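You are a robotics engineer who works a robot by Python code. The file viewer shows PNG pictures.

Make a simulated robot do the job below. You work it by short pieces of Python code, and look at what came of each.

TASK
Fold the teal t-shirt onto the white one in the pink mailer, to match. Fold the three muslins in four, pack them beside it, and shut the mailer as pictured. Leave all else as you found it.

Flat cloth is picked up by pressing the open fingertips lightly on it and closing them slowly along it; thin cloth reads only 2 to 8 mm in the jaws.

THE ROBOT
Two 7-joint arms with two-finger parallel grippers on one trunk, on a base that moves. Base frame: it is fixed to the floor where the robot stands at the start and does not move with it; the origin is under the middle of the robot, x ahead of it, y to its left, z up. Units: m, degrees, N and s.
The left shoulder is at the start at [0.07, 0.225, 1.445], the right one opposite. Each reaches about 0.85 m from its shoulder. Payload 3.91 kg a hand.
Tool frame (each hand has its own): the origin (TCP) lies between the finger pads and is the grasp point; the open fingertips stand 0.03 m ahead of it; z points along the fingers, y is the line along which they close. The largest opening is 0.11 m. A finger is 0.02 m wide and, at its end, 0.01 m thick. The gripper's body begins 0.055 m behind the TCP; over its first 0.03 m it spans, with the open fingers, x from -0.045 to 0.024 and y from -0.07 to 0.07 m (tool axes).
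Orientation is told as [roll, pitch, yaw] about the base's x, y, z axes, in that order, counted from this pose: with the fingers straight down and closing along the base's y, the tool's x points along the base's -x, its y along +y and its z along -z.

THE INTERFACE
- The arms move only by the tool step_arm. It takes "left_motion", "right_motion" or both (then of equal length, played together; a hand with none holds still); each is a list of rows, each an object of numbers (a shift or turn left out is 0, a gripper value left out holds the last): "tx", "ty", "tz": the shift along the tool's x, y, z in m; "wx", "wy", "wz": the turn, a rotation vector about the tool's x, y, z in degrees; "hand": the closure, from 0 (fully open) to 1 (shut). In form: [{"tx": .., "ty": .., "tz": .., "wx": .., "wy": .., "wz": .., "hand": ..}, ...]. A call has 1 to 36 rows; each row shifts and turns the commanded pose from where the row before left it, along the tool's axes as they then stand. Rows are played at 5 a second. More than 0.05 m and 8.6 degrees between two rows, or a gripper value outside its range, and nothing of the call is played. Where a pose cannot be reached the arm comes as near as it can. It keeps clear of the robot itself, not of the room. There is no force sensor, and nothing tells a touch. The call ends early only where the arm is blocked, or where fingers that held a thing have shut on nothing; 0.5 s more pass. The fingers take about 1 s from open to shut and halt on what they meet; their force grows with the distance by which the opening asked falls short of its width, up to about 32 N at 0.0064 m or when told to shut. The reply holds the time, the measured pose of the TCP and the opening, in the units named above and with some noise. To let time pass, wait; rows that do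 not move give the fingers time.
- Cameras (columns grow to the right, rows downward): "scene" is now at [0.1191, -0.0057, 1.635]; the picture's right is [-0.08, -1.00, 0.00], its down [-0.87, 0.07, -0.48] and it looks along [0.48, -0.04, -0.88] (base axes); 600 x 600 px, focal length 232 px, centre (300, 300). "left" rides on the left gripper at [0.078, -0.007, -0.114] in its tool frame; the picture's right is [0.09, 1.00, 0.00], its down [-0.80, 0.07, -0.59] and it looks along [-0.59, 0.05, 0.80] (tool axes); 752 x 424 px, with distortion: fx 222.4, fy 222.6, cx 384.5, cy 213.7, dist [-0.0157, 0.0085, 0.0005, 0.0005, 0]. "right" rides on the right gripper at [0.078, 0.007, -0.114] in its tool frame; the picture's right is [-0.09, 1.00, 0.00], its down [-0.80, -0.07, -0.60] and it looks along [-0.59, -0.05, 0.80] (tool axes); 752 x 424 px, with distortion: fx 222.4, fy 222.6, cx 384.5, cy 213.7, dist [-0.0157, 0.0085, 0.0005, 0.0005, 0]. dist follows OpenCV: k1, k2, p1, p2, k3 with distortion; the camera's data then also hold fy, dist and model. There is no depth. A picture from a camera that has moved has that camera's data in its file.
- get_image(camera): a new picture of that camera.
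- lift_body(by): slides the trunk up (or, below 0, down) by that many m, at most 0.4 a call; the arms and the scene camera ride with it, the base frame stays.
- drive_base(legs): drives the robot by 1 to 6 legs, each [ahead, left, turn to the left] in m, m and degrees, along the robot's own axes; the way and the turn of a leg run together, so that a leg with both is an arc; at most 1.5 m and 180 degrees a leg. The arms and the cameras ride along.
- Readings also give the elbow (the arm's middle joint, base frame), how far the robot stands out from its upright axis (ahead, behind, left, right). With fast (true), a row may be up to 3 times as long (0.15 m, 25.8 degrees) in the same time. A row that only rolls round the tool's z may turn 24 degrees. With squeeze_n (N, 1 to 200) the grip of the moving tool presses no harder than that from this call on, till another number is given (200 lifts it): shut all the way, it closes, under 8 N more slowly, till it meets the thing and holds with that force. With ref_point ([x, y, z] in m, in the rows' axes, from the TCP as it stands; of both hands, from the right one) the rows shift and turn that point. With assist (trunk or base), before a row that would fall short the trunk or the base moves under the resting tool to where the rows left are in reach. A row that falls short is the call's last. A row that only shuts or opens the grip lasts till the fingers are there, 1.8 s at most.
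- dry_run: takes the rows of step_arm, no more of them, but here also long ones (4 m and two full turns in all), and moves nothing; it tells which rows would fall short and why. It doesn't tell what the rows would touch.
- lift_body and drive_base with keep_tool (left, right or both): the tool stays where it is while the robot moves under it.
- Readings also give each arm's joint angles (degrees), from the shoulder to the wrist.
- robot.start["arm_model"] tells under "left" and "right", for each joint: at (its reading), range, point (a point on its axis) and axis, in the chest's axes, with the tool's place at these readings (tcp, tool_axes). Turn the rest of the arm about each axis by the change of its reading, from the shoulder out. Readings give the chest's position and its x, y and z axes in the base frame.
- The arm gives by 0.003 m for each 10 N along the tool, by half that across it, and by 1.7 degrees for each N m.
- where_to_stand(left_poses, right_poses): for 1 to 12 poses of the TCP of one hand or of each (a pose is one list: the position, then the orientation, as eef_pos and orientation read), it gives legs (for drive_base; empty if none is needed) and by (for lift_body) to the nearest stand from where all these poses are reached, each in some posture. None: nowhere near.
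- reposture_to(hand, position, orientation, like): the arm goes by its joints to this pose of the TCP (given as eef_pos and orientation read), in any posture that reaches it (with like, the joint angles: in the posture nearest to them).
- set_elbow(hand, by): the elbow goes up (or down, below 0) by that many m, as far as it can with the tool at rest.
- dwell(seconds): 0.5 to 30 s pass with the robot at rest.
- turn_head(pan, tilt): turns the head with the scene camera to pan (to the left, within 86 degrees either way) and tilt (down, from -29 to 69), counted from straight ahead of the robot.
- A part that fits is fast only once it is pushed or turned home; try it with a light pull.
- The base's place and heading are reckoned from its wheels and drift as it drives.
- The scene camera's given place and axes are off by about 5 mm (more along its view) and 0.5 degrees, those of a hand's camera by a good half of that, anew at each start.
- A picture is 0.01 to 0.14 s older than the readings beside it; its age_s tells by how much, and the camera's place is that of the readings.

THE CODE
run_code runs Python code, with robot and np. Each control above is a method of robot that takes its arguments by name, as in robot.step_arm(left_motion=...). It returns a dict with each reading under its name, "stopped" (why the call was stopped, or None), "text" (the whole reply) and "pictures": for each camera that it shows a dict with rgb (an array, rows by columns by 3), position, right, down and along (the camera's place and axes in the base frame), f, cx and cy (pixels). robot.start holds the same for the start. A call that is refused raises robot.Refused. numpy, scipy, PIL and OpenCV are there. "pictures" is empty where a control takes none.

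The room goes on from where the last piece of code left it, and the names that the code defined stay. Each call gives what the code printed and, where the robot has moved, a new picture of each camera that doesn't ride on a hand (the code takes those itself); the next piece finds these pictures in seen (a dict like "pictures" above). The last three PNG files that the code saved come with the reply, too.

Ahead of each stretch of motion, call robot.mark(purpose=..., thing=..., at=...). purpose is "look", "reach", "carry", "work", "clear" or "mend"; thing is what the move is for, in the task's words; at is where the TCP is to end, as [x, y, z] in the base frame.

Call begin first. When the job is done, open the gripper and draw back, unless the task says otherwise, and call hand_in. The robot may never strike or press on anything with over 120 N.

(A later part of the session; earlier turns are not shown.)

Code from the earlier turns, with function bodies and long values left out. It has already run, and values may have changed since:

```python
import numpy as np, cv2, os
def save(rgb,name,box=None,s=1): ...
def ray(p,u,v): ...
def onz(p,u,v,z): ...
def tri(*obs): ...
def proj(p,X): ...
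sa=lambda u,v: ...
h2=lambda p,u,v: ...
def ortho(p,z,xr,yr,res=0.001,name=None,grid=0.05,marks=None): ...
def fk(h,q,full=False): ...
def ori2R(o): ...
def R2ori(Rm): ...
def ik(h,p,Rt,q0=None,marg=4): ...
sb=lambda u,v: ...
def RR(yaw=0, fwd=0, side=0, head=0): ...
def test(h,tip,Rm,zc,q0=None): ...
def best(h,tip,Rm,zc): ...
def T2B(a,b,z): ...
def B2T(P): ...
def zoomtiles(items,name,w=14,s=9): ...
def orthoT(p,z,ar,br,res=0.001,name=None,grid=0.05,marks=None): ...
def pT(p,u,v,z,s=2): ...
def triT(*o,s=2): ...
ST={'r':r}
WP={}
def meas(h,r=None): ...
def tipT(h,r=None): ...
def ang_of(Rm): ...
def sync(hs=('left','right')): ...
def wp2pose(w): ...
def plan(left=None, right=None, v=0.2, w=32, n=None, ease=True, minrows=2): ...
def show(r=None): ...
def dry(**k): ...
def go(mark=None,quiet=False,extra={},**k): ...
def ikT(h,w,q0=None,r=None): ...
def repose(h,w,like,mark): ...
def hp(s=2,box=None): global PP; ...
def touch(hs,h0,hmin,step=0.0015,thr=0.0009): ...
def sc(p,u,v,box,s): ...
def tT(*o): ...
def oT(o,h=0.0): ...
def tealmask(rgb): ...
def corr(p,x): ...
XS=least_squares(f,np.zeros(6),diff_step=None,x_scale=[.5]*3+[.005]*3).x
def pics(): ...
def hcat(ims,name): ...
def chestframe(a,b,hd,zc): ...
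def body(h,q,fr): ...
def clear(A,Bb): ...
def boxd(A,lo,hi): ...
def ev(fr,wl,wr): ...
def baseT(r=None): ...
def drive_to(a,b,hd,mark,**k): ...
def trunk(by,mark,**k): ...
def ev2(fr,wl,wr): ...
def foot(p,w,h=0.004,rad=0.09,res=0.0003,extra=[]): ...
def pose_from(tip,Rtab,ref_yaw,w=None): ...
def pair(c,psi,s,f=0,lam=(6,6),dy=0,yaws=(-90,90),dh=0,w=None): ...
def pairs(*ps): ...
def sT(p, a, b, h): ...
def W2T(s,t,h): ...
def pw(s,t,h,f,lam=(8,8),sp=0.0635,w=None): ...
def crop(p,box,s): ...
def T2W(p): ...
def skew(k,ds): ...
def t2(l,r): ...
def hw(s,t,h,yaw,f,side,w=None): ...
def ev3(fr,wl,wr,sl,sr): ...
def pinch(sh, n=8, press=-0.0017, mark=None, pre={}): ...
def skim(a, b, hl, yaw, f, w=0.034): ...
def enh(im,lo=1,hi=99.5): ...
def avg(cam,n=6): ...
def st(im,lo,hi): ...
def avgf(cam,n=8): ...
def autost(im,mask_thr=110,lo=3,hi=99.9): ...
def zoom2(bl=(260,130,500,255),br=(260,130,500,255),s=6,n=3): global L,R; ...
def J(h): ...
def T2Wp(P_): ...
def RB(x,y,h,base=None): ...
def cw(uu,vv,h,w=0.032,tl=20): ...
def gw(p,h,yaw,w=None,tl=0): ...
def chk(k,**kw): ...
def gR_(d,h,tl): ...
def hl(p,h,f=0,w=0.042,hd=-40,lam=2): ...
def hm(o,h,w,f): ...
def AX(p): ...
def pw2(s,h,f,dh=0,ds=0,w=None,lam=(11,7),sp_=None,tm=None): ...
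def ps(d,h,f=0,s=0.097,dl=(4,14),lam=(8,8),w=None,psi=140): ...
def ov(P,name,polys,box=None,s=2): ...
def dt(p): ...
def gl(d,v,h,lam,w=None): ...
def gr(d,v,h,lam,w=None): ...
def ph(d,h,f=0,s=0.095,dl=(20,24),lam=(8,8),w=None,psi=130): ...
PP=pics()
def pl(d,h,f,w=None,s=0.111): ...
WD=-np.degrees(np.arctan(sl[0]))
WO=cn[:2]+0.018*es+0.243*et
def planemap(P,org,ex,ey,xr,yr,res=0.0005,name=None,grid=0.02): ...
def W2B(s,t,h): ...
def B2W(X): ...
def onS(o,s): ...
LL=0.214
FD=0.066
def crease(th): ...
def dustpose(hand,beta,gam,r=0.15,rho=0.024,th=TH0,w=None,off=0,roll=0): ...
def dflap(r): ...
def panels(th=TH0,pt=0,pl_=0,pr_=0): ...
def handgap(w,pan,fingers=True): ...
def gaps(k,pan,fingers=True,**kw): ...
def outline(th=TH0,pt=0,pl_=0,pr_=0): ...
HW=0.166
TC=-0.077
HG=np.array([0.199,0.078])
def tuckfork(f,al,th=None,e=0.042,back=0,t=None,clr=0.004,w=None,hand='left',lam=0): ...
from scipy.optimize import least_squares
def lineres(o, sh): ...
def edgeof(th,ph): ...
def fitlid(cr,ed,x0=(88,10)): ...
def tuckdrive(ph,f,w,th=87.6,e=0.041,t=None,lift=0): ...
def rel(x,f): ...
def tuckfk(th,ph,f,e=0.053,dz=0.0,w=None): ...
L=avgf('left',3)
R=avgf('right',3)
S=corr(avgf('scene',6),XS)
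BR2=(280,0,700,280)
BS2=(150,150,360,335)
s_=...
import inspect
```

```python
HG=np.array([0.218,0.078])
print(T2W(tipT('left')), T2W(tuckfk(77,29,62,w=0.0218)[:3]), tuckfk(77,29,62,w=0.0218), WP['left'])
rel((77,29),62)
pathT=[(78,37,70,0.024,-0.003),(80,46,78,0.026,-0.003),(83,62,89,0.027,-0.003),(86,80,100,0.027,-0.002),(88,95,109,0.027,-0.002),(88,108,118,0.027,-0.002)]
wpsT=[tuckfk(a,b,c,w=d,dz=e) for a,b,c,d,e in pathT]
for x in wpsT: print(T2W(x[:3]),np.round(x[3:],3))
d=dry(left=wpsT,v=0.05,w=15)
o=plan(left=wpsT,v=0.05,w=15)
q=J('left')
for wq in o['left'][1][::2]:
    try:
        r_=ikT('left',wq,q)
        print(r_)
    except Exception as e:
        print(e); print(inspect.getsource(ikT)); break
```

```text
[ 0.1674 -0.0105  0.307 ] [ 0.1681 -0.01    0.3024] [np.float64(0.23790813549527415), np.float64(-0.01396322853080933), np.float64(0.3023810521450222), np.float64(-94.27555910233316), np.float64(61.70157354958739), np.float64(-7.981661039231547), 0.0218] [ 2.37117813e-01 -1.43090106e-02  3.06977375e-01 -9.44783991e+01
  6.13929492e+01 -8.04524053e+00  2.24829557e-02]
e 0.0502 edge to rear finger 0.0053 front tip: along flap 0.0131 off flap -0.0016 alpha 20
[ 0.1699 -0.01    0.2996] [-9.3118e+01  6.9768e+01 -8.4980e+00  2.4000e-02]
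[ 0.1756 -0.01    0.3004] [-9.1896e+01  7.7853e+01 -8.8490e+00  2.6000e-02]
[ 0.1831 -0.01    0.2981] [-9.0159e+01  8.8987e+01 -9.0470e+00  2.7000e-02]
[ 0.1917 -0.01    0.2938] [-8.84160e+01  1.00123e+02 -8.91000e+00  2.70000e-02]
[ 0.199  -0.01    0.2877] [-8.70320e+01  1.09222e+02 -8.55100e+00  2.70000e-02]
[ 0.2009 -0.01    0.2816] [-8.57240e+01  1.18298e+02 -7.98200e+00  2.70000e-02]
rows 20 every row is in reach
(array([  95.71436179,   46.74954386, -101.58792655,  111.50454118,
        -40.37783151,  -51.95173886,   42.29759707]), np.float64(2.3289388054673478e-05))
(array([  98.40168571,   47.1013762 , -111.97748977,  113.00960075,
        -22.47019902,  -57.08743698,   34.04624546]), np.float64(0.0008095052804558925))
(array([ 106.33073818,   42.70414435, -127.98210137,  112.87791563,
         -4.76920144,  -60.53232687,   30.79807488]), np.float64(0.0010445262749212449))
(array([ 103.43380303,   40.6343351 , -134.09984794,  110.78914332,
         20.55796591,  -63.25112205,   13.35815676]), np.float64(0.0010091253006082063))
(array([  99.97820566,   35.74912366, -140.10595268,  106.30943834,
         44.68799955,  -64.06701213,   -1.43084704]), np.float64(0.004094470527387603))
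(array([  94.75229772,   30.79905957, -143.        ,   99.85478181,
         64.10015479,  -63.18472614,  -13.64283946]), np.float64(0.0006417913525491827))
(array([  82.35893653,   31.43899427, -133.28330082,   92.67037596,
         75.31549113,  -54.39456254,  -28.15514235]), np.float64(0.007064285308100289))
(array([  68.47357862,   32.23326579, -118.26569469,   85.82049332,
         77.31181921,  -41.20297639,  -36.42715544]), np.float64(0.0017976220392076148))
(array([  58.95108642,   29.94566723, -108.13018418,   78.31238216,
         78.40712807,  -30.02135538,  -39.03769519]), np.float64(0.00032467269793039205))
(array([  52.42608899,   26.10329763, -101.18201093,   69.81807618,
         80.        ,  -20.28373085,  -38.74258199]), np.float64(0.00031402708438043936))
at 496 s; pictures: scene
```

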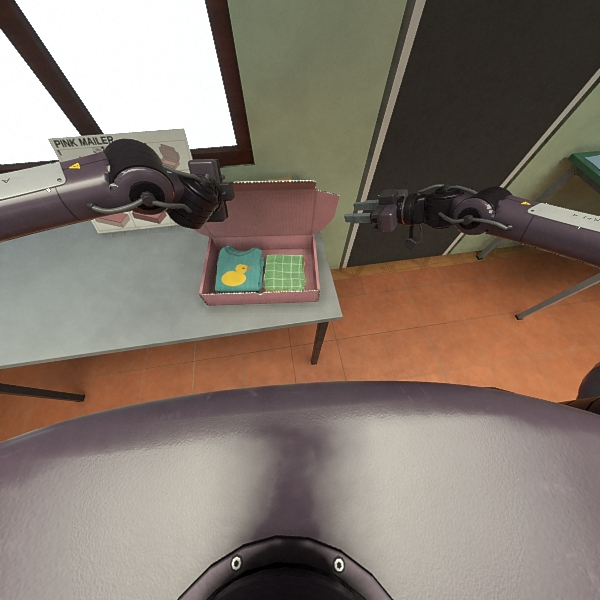

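```python
WP['left'][6]=0.0218
pathT=[(78,37,70,0.0245,0.001),(80,46,78,0.026,0.0),(83,62,89,0.027,0.0),(86,80,100,0.027,0.0),(88,95,109,0.027,0.0),(88,108,118,0.027,0.0)]
wpsT=[tuckfk(a,b,c,w=d,dz=e) for a,b,c,d,e in pathT]
Sb=corr(avgf('scene',3),XS)
go(left=wpsT[:2],v=0.05,w=12,mark=('work','tuck flap of the mailer','left'))
print(T2W(tipT('left')),T2W(WP['left'][:3]))
hp(2); save(PP['scene']['rgb'],'s.png',(170,150,370,330),5)
```

```text
L tip [ 0.2441 -0.0157  0.3061] cmd [ 0.2453 -0.0151  0.3034] ang [-91.7  77.9  -9. ] w 0.0265 q [ 103   44 -128  113    8  -62   19]
R tip [ 0.1621 -0.3286  0.2309] cmd [ 0.1618 -0.328   0.2311] ang [22.7 53.8 40.8] w 0.0456 q [  87   67 -109   96   -9   22   77]
t 498.5 chest [0.0205, -0.1044, 1.2665] stopped None
[ 0.1745 -0.0108  0.3061] [ 0.1756 -0.01    0.3034]
at 498 s; pictures: scene, l.png, r.png, s.png
```

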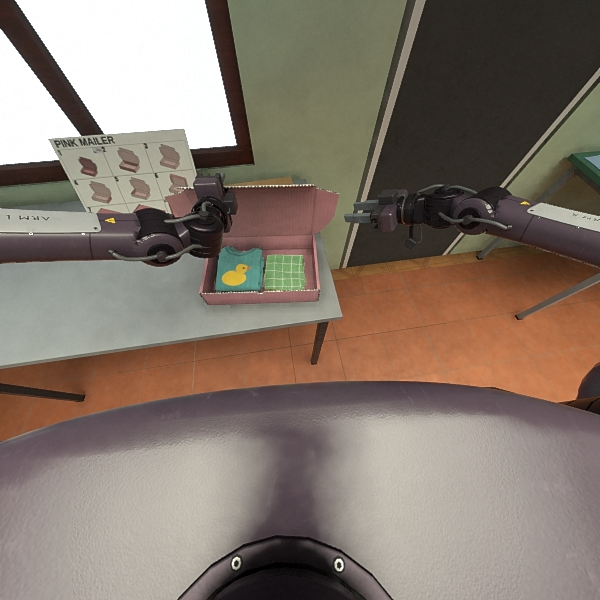

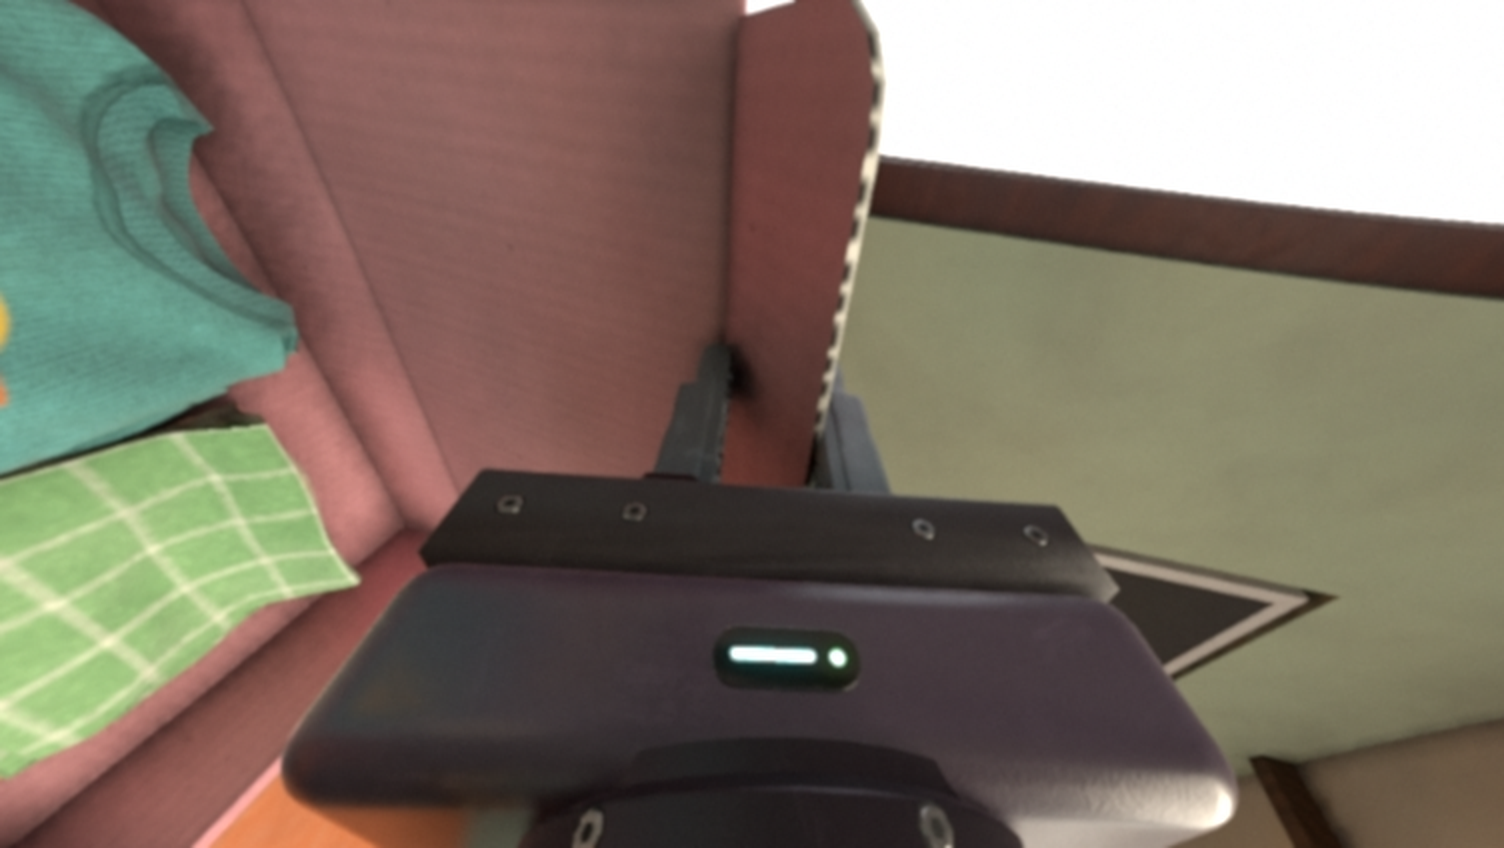

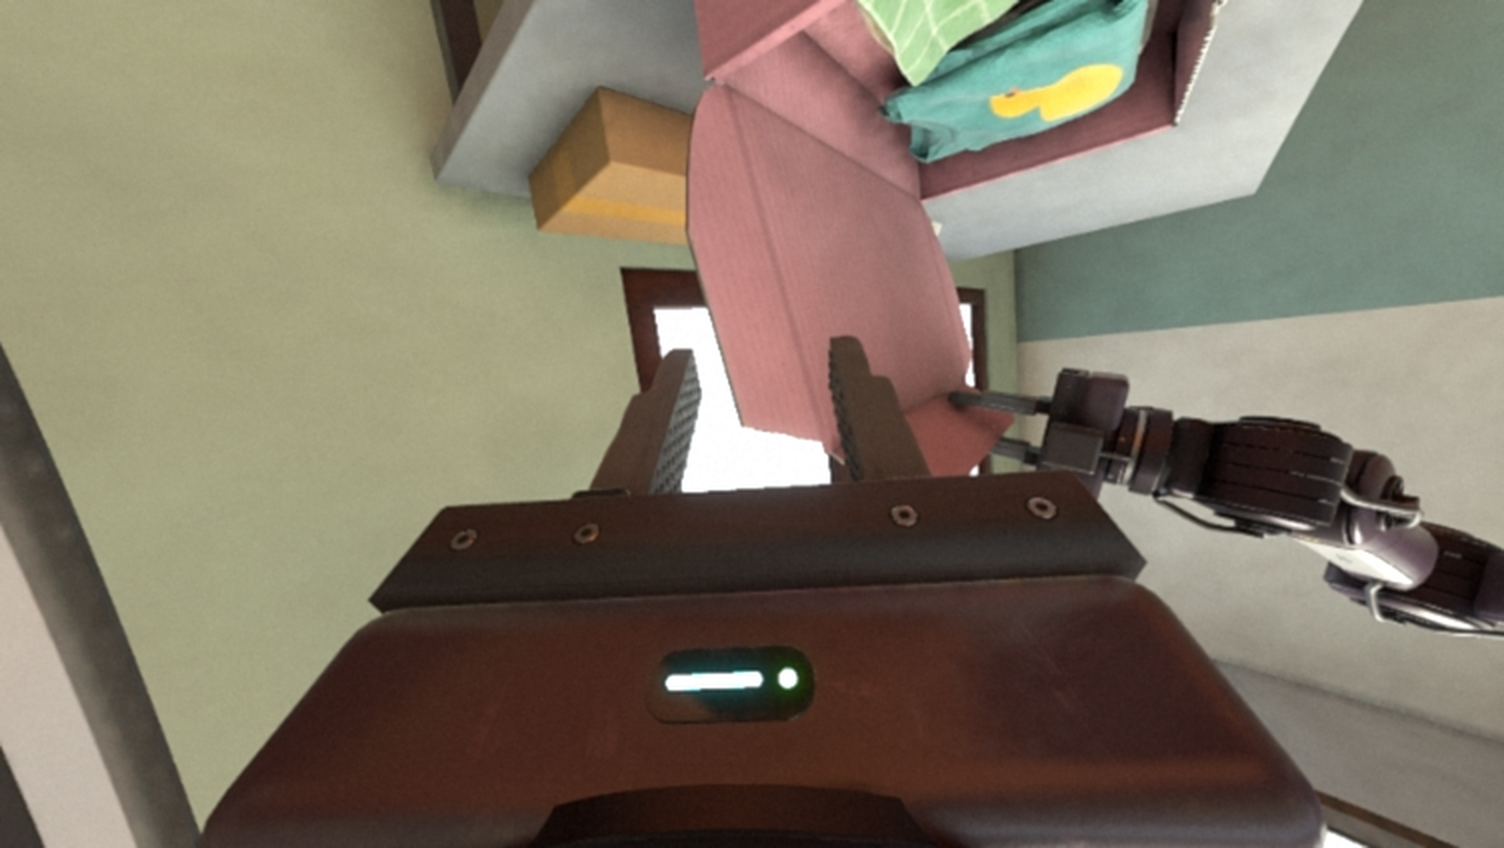

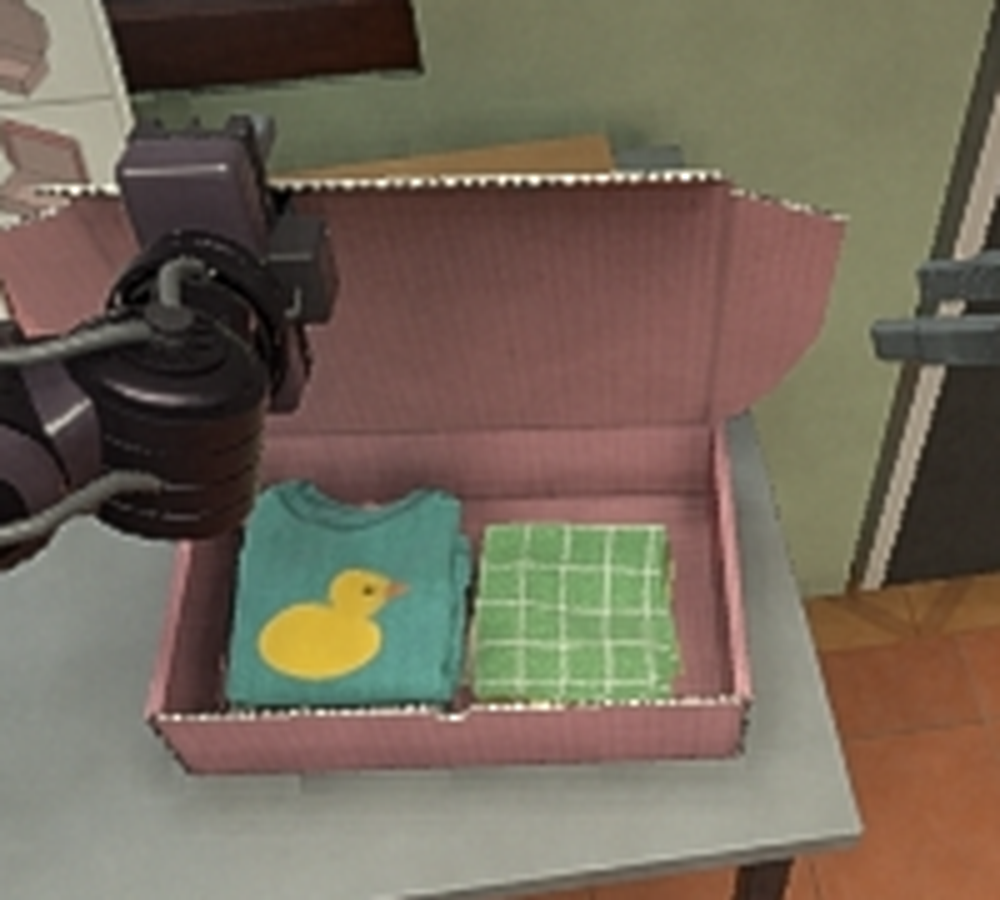

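```python
go(left=wpsT[2:4],v=0.05,w=10,mark=('work','tuck flap of the mailer','left'))
print(T2W(tipT('left')),T2W(WP['left'][:3]))
hp(2); save(PP['scene']['rgb'],'s.png',(170,150,370,330),5)
```

```text
L tip [ 0.2605 -0.0179  0.2978] cmd [ 0.2612 -0.0177  0.2958] ang [-88.4 100.   -8.7] w 0.0257 q [  89   25 -145   91   80  -62  -23]
R tip [ 0.1619 -0.3289  0.2308] cmd [ 0.1618 -0.328   0.2311] ang [22.7 53.8 40.8] w 0.0456 q [  87   67 -109   96   -9   21   77]
t 501.3 chest [0.0205, -0.1049, 1.2668] stopped None
[ 0.191  -0.0103  0.2978] [ 0.1917 -0.01    0.2958]
at 501 s; pictures: scene, l.png, r.png, s.png
```

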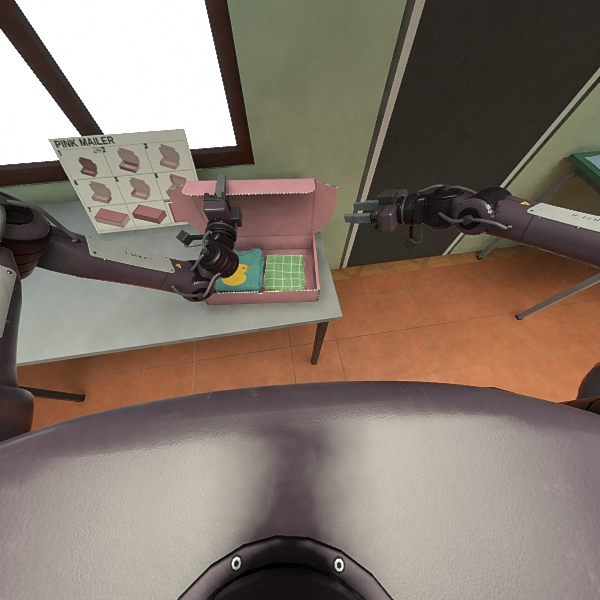

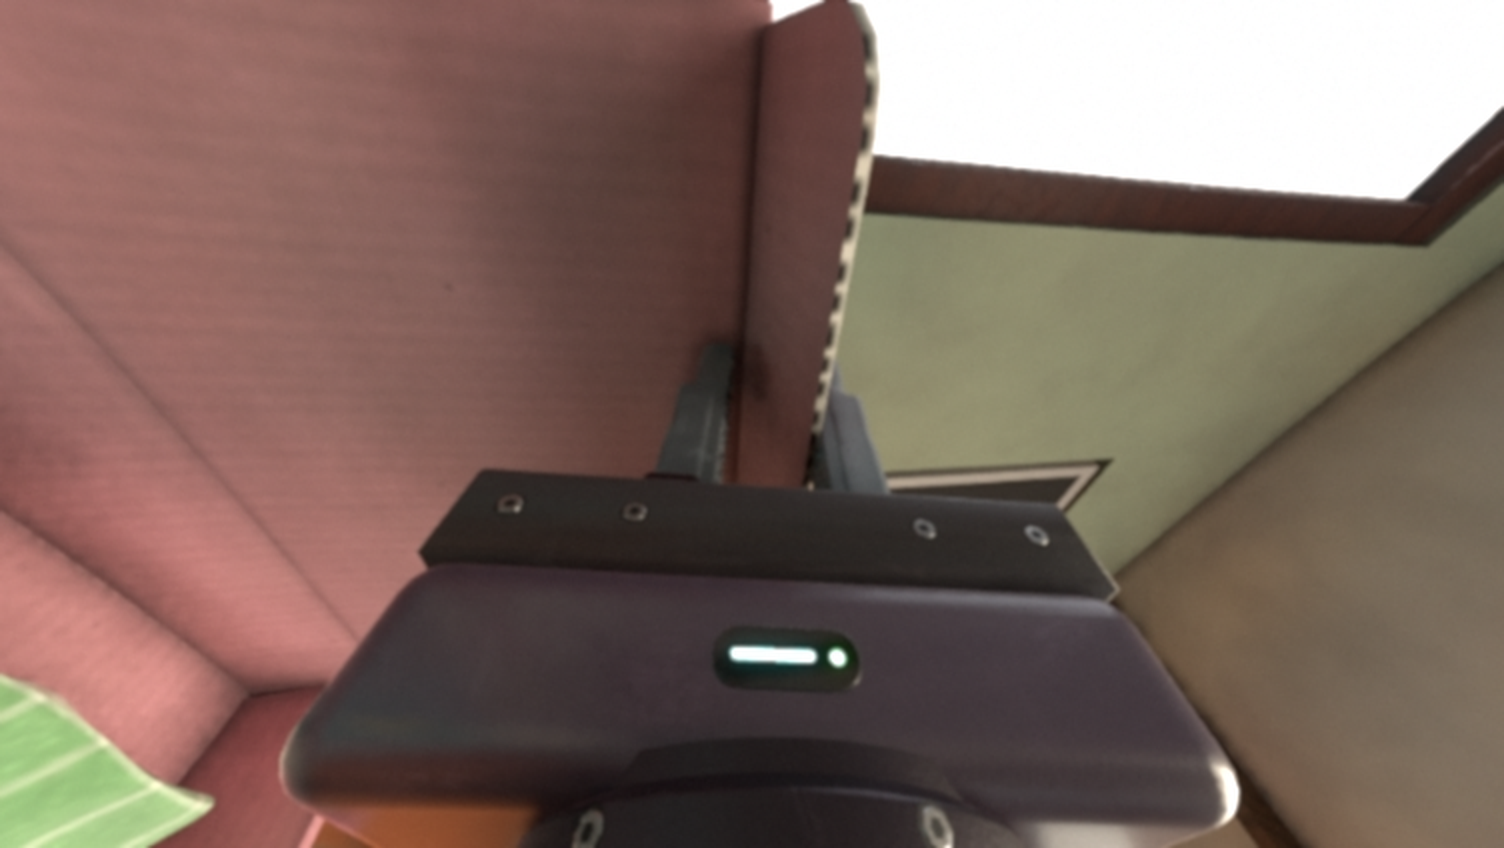

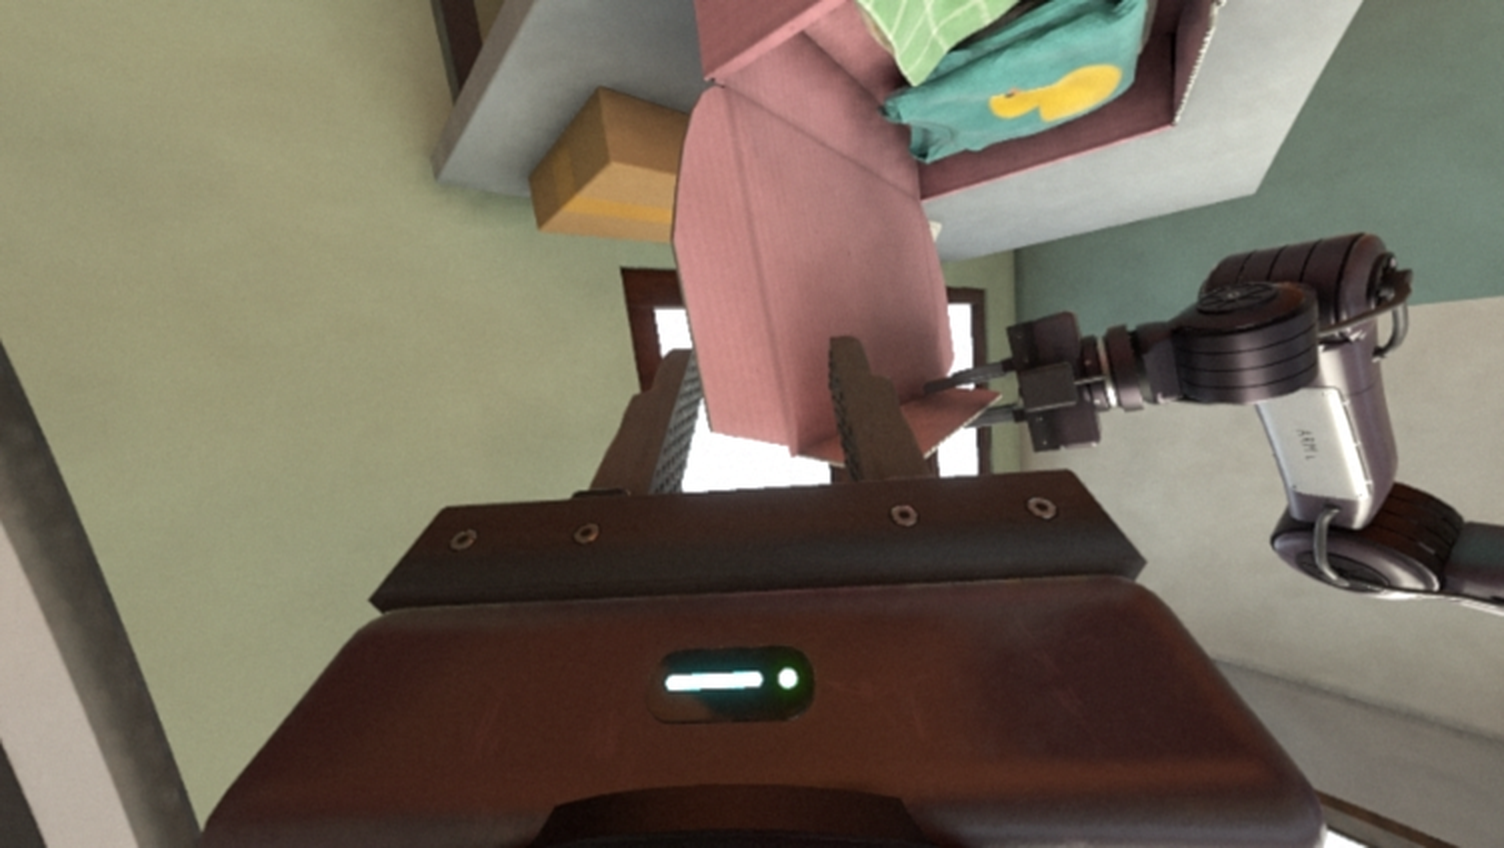

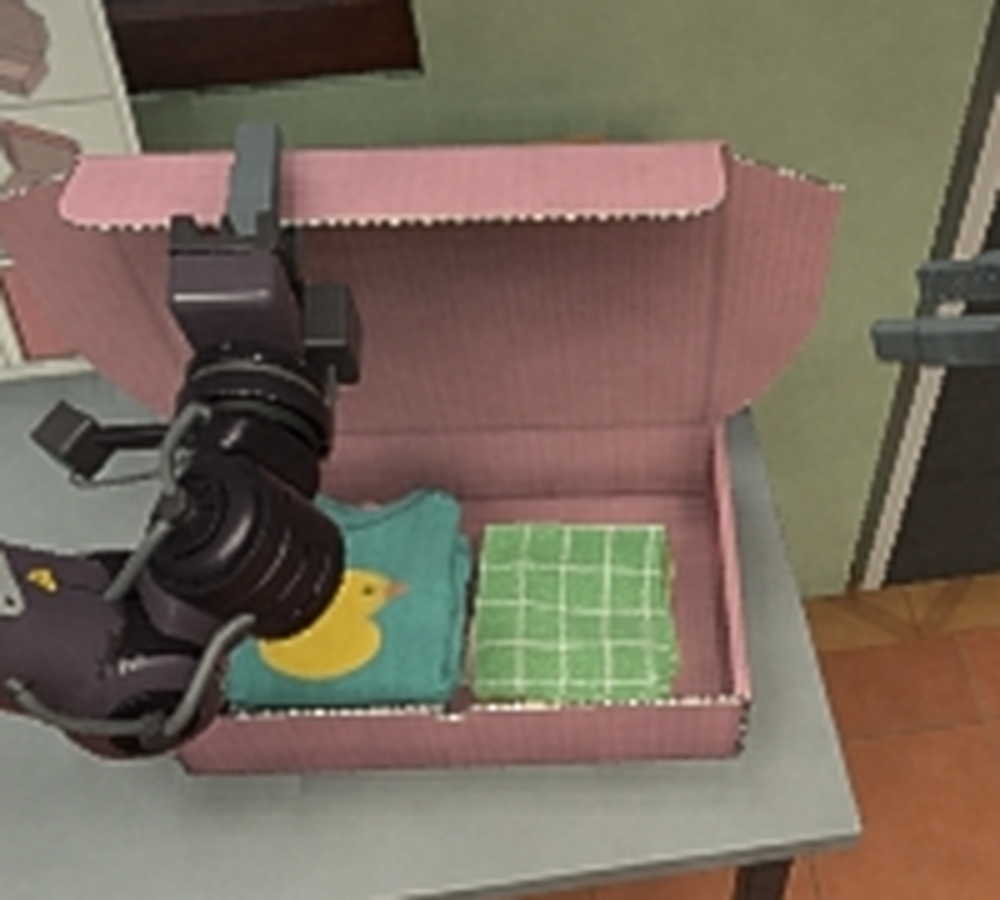

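```python
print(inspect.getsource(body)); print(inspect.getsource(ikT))
d=dry(left=wpsT[4:],v=0.05,w=10)
q=J('left')
o=plan(left=wpsT[4:],v=0.05,w=10)
for wq in o['left'][1]:
    q,e=ikT('left',wq,q)
    B=body('left',np.array(q,float),ST['r'])
    print(np.round(q),round(e,4))
print(type(B), B if len(B)<10 else len(B))
```

```text
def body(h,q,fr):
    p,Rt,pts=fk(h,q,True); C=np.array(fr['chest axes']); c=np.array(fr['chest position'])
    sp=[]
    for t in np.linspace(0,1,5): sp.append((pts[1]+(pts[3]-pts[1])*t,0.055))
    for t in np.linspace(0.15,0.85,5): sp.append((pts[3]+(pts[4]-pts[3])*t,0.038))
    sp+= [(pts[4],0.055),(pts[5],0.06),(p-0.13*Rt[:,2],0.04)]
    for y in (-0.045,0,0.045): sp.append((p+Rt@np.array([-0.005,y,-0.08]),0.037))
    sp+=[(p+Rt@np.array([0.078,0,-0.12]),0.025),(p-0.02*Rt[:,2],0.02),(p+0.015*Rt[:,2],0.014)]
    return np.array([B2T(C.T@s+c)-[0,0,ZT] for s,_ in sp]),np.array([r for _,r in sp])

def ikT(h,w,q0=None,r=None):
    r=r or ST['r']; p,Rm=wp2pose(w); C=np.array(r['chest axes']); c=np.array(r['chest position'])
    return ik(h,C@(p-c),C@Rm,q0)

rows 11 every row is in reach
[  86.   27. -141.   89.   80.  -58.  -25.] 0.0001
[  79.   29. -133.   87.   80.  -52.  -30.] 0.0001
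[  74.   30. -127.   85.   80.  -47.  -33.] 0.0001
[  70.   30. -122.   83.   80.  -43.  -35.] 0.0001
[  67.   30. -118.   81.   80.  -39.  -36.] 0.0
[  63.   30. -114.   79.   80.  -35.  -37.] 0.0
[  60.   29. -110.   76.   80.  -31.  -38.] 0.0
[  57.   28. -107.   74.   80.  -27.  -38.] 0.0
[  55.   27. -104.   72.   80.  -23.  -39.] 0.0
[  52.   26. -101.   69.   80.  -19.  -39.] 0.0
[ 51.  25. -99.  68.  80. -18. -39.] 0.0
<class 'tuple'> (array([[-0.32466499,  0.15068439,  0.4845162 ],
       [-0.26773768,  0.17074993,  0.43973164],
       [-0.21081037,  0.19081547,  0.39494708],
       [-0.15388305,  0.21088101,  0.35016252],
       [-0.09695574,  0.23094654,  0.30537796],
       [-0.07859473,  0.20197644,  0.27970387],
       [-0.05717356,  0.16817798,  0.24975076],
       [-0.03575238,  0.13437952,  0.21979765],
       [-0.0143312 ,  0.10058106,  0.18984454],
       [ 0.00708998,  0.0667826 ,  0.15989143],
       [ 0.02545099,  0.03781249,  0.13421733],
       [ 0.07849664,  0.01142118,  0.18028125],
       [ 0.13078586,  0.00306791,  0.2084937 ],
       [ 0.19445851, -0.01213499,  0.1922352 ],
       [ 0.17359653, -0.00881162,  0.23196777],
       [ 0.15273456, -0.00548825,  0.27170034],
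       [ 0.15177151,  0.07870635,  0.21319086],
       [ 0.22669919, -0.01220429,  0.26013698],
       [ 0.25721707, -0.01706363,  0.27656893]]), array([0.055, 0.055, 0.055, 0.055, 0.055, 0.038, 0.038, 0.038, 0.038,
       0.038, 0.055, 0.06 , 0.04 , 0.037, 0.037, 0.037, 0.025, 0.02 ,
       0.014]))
at 501 s; pictures: scene
```

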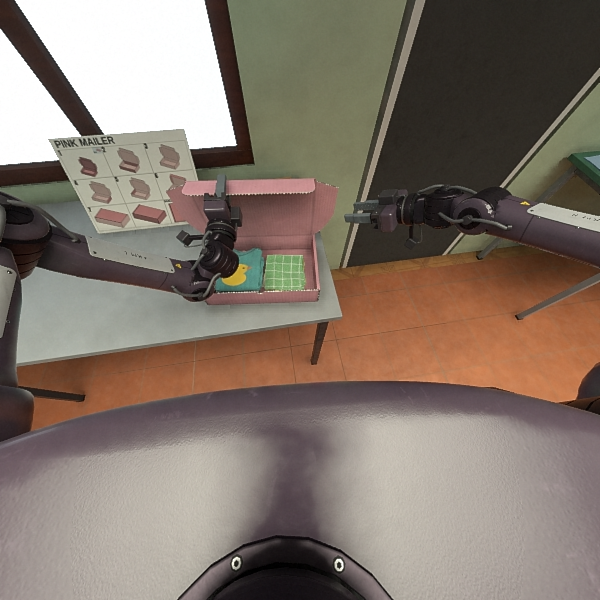

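```python
w5=[tuckfk(90,95,106,w=0.027),tuckfk(92,109,114,w=0.027)]
d=dry(left=w5,v=0.05,w=10)
if 'every row' in d['text']:
    go(left=w5,v=0.05,w=10,mark=('work','tuck flap of the mailer','left'))
    print(T2W(tipT('left')),T2W(WP['left'][:3]))
    hp(2); save(PP['scene']['rgb'],'s.png',(170,150,370,330),5)
```

```text
rows 9 every row is in reach
L tip [ 0.2841 -0.0217  0.2852] cmd [ 0.2849 -0.0214  0.2832] ang [-86.2 114.1  -8.1] w 0.0257 q [  65   24 -121   68   84  -38  -31]
R tip [ 0.1621 -0.3289  0.231 ] cmd [ 0.1618 -0.328   0.2311] ang [22.7 53.8 40.8] w 0.0456 q [  87   67 -109   96   -9   21   77]
t 503.4 chest [0.0208, -0.1049, 1.2674] stopped None
[ 0.2149 -0.0104  0.2852] [ 0.2157 -0.01    0.2832]
at 503 s; pictures: scene, l.png, r.png, s.png
```

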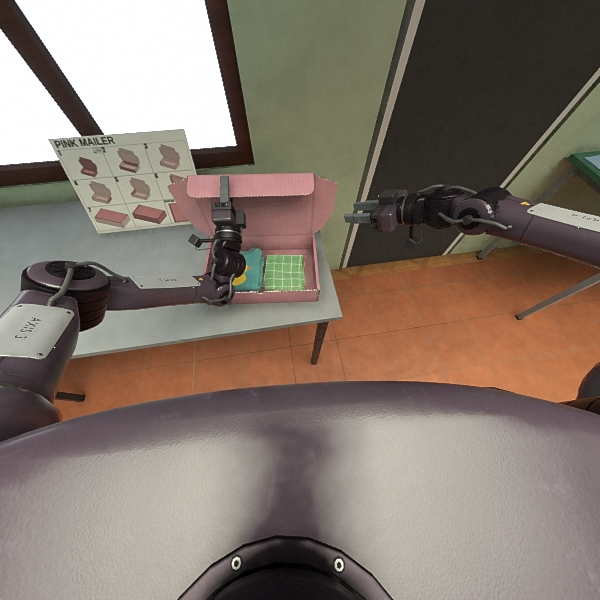

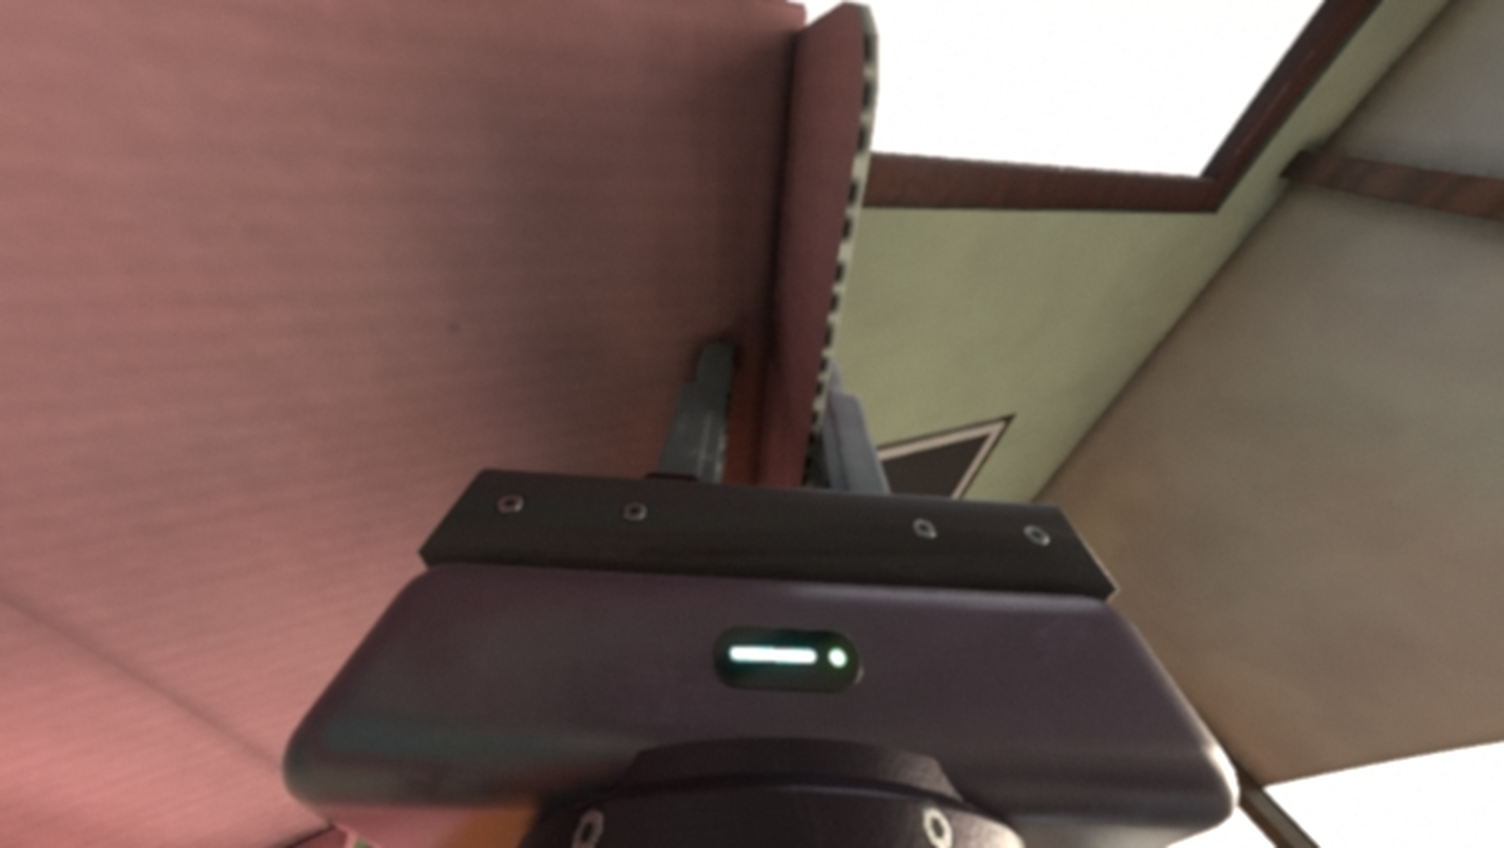

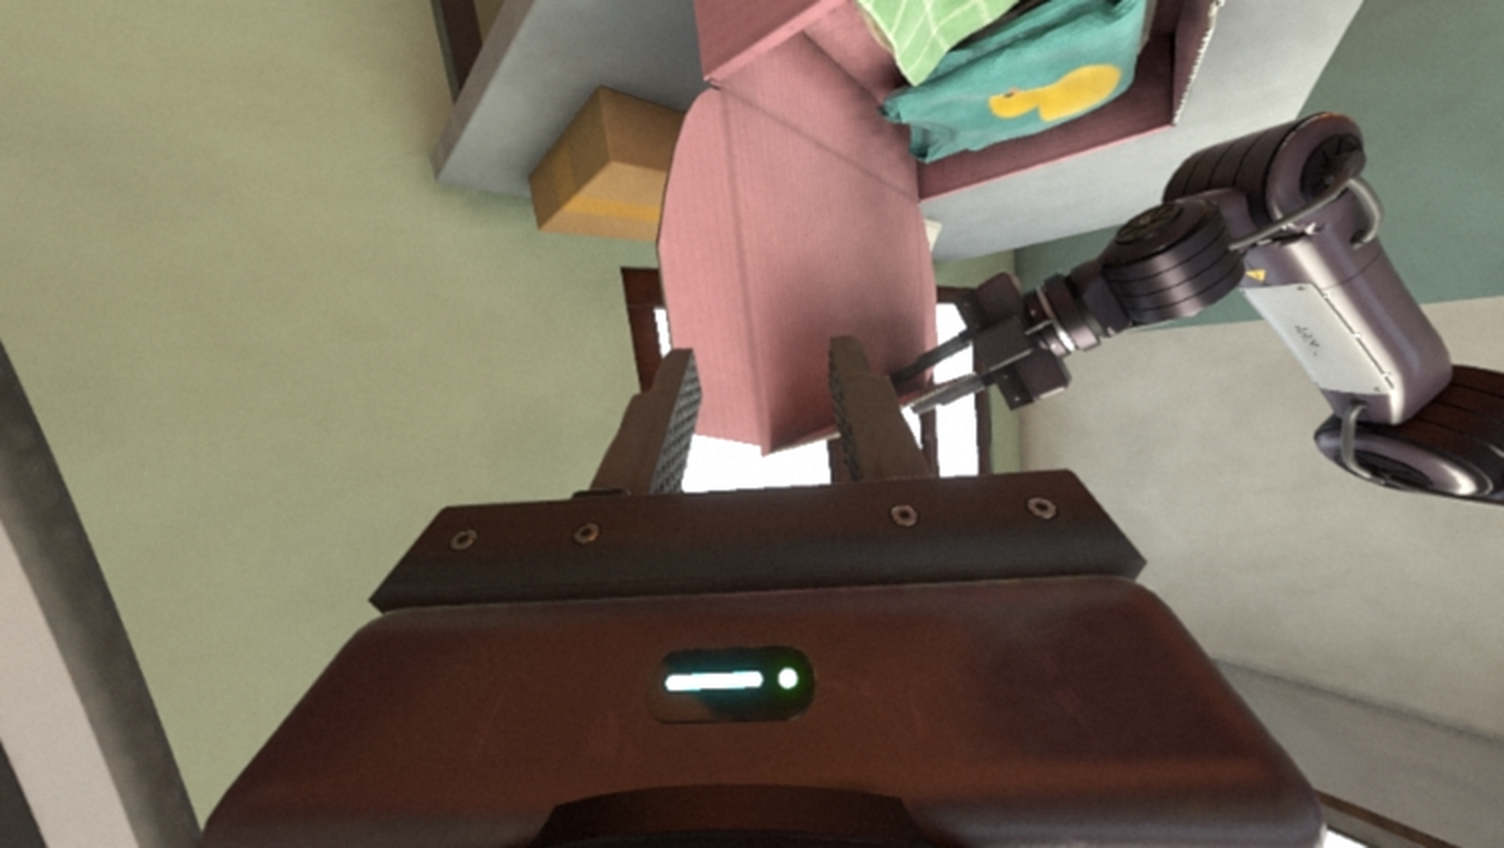

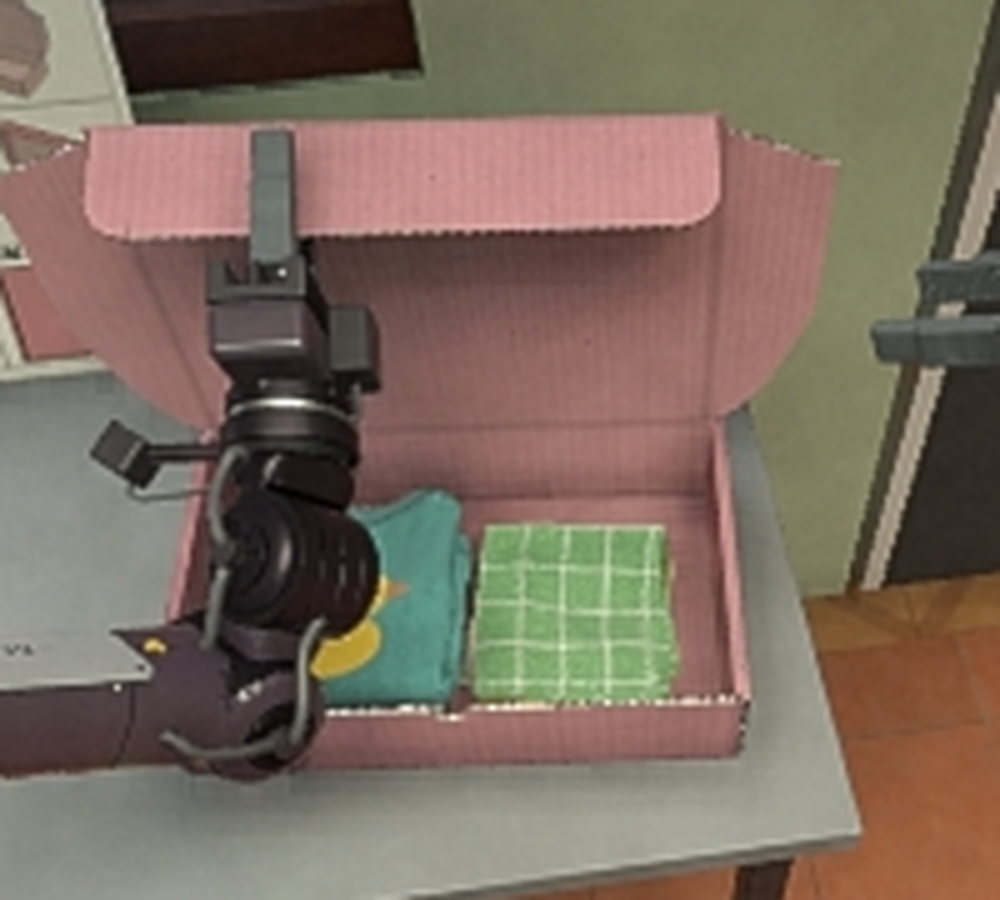

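```python
bx=(170,150,370,330)
Lp,Sp,Rp=PP['left'],PP['scene'],PP['right']
cr=[h2(Lp,797,60),h2(Lp,778,250),h2(Lp,762,450),sc(Sp,400,121,bx,5),sc(Sp,700,115,bx,5),h2(Rp,766,453)]
ed=[h2(Lp,864,100),h2(Lp,842,260),h2(Lp,818,420),sc(Sp,400,230,bx,5),sc(Sp,650,223,bx,5)]
def fitpt(obs,x0=(0.2,0.29)):
    s=least_squares(lambda x:[lineres(o,x) for o in obs],x0); print(s.x.round(4),np.round(s.fun,4)); return s.x
Cc=fitpt(cr); Ee=fitpt(ed)
Hh=fitpt([sc(Sp,400,427,bx,5),sc(Sp,690,420,bx,5),h2(Rp,760,110),h2(Rp,900,190)],(0.2,0.08))
def angs(H,C,E):
    a=C-H; b=E-C; th=np.degrees(np.arctan2(a[1],-a[0])); ph=th-np.degrees(np.arctan2(b[1],-b[0])); print('theta',th.round(1),'phi',ph.round(1),'LL',np.linalg.norm(a).round(4),'FD',np.linalg.norm(b).round(4))
angs(Hh,Cc,Ee); fitlid(cr,ed,(92,105))
```

```text
[0.2289 0.292 ] [ 0.0005  0.0006 -0.001  -0.0002  0.0002 -0.0001]
[0.1655 0.2752] [ 0.0012  0.     -0.0012  0.     -0.0001]
[0.2442 0.0567] [-0.0009  0.0008  0.0012 -0.0011]
theta 86.3 phi 101.1 LL 0.2359 FD 0.0656
theta,phi [ 93.  107.5] res [ 0.0002  0.0002 -0.0013 -0.0004  0.     -0.0005  0.0013  0.0001 -0.0011
 -0.0002 -0.0003]
at 503 s; pictures: none, as the robot has not moved
```

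```python
w6=[tuckfk(92.5,76,102,e=0.049,w=0.038)]
d=dry(left=w6,v=0.05,w=14)
if 'every row' in d['text']:
    go(left=w6,v=0.05,w=14,mark=('clear','tuck flap of the mailer','left'))
    print(T2W(tipT('left')),T2W(WP['left'][:3]))
    hp(2); save(PP['scene']['rgb'],'s.png',(170,150,370,330),5)
```

```text
rows 6 every row is in reach
L tip [ 0.2845 -0.0216  0.304 ] cmd [ 0.2849 -0.0214  0.3036] ang [-88.1 102.1  -8.7] w 0.0371 q [  70   34 -114   88   69  -42  -34]
R tip [ 0.1624 -0.3282  0.2308] cmd [ 0.1618 -0.328   0.2311] ang [22.7 53.8 40.8] w 0.0456 q [  87   67 -109   96   -9   21   77]
t 504.9 chest [0.0212, -0.1044, 1.2667] stopped None
[ 0.2153 -0.0102  0.304 ] [ 0.2156 -0.01    0.3036]
at 505 s; pictures: scene, l.png, r.png, s.png
```

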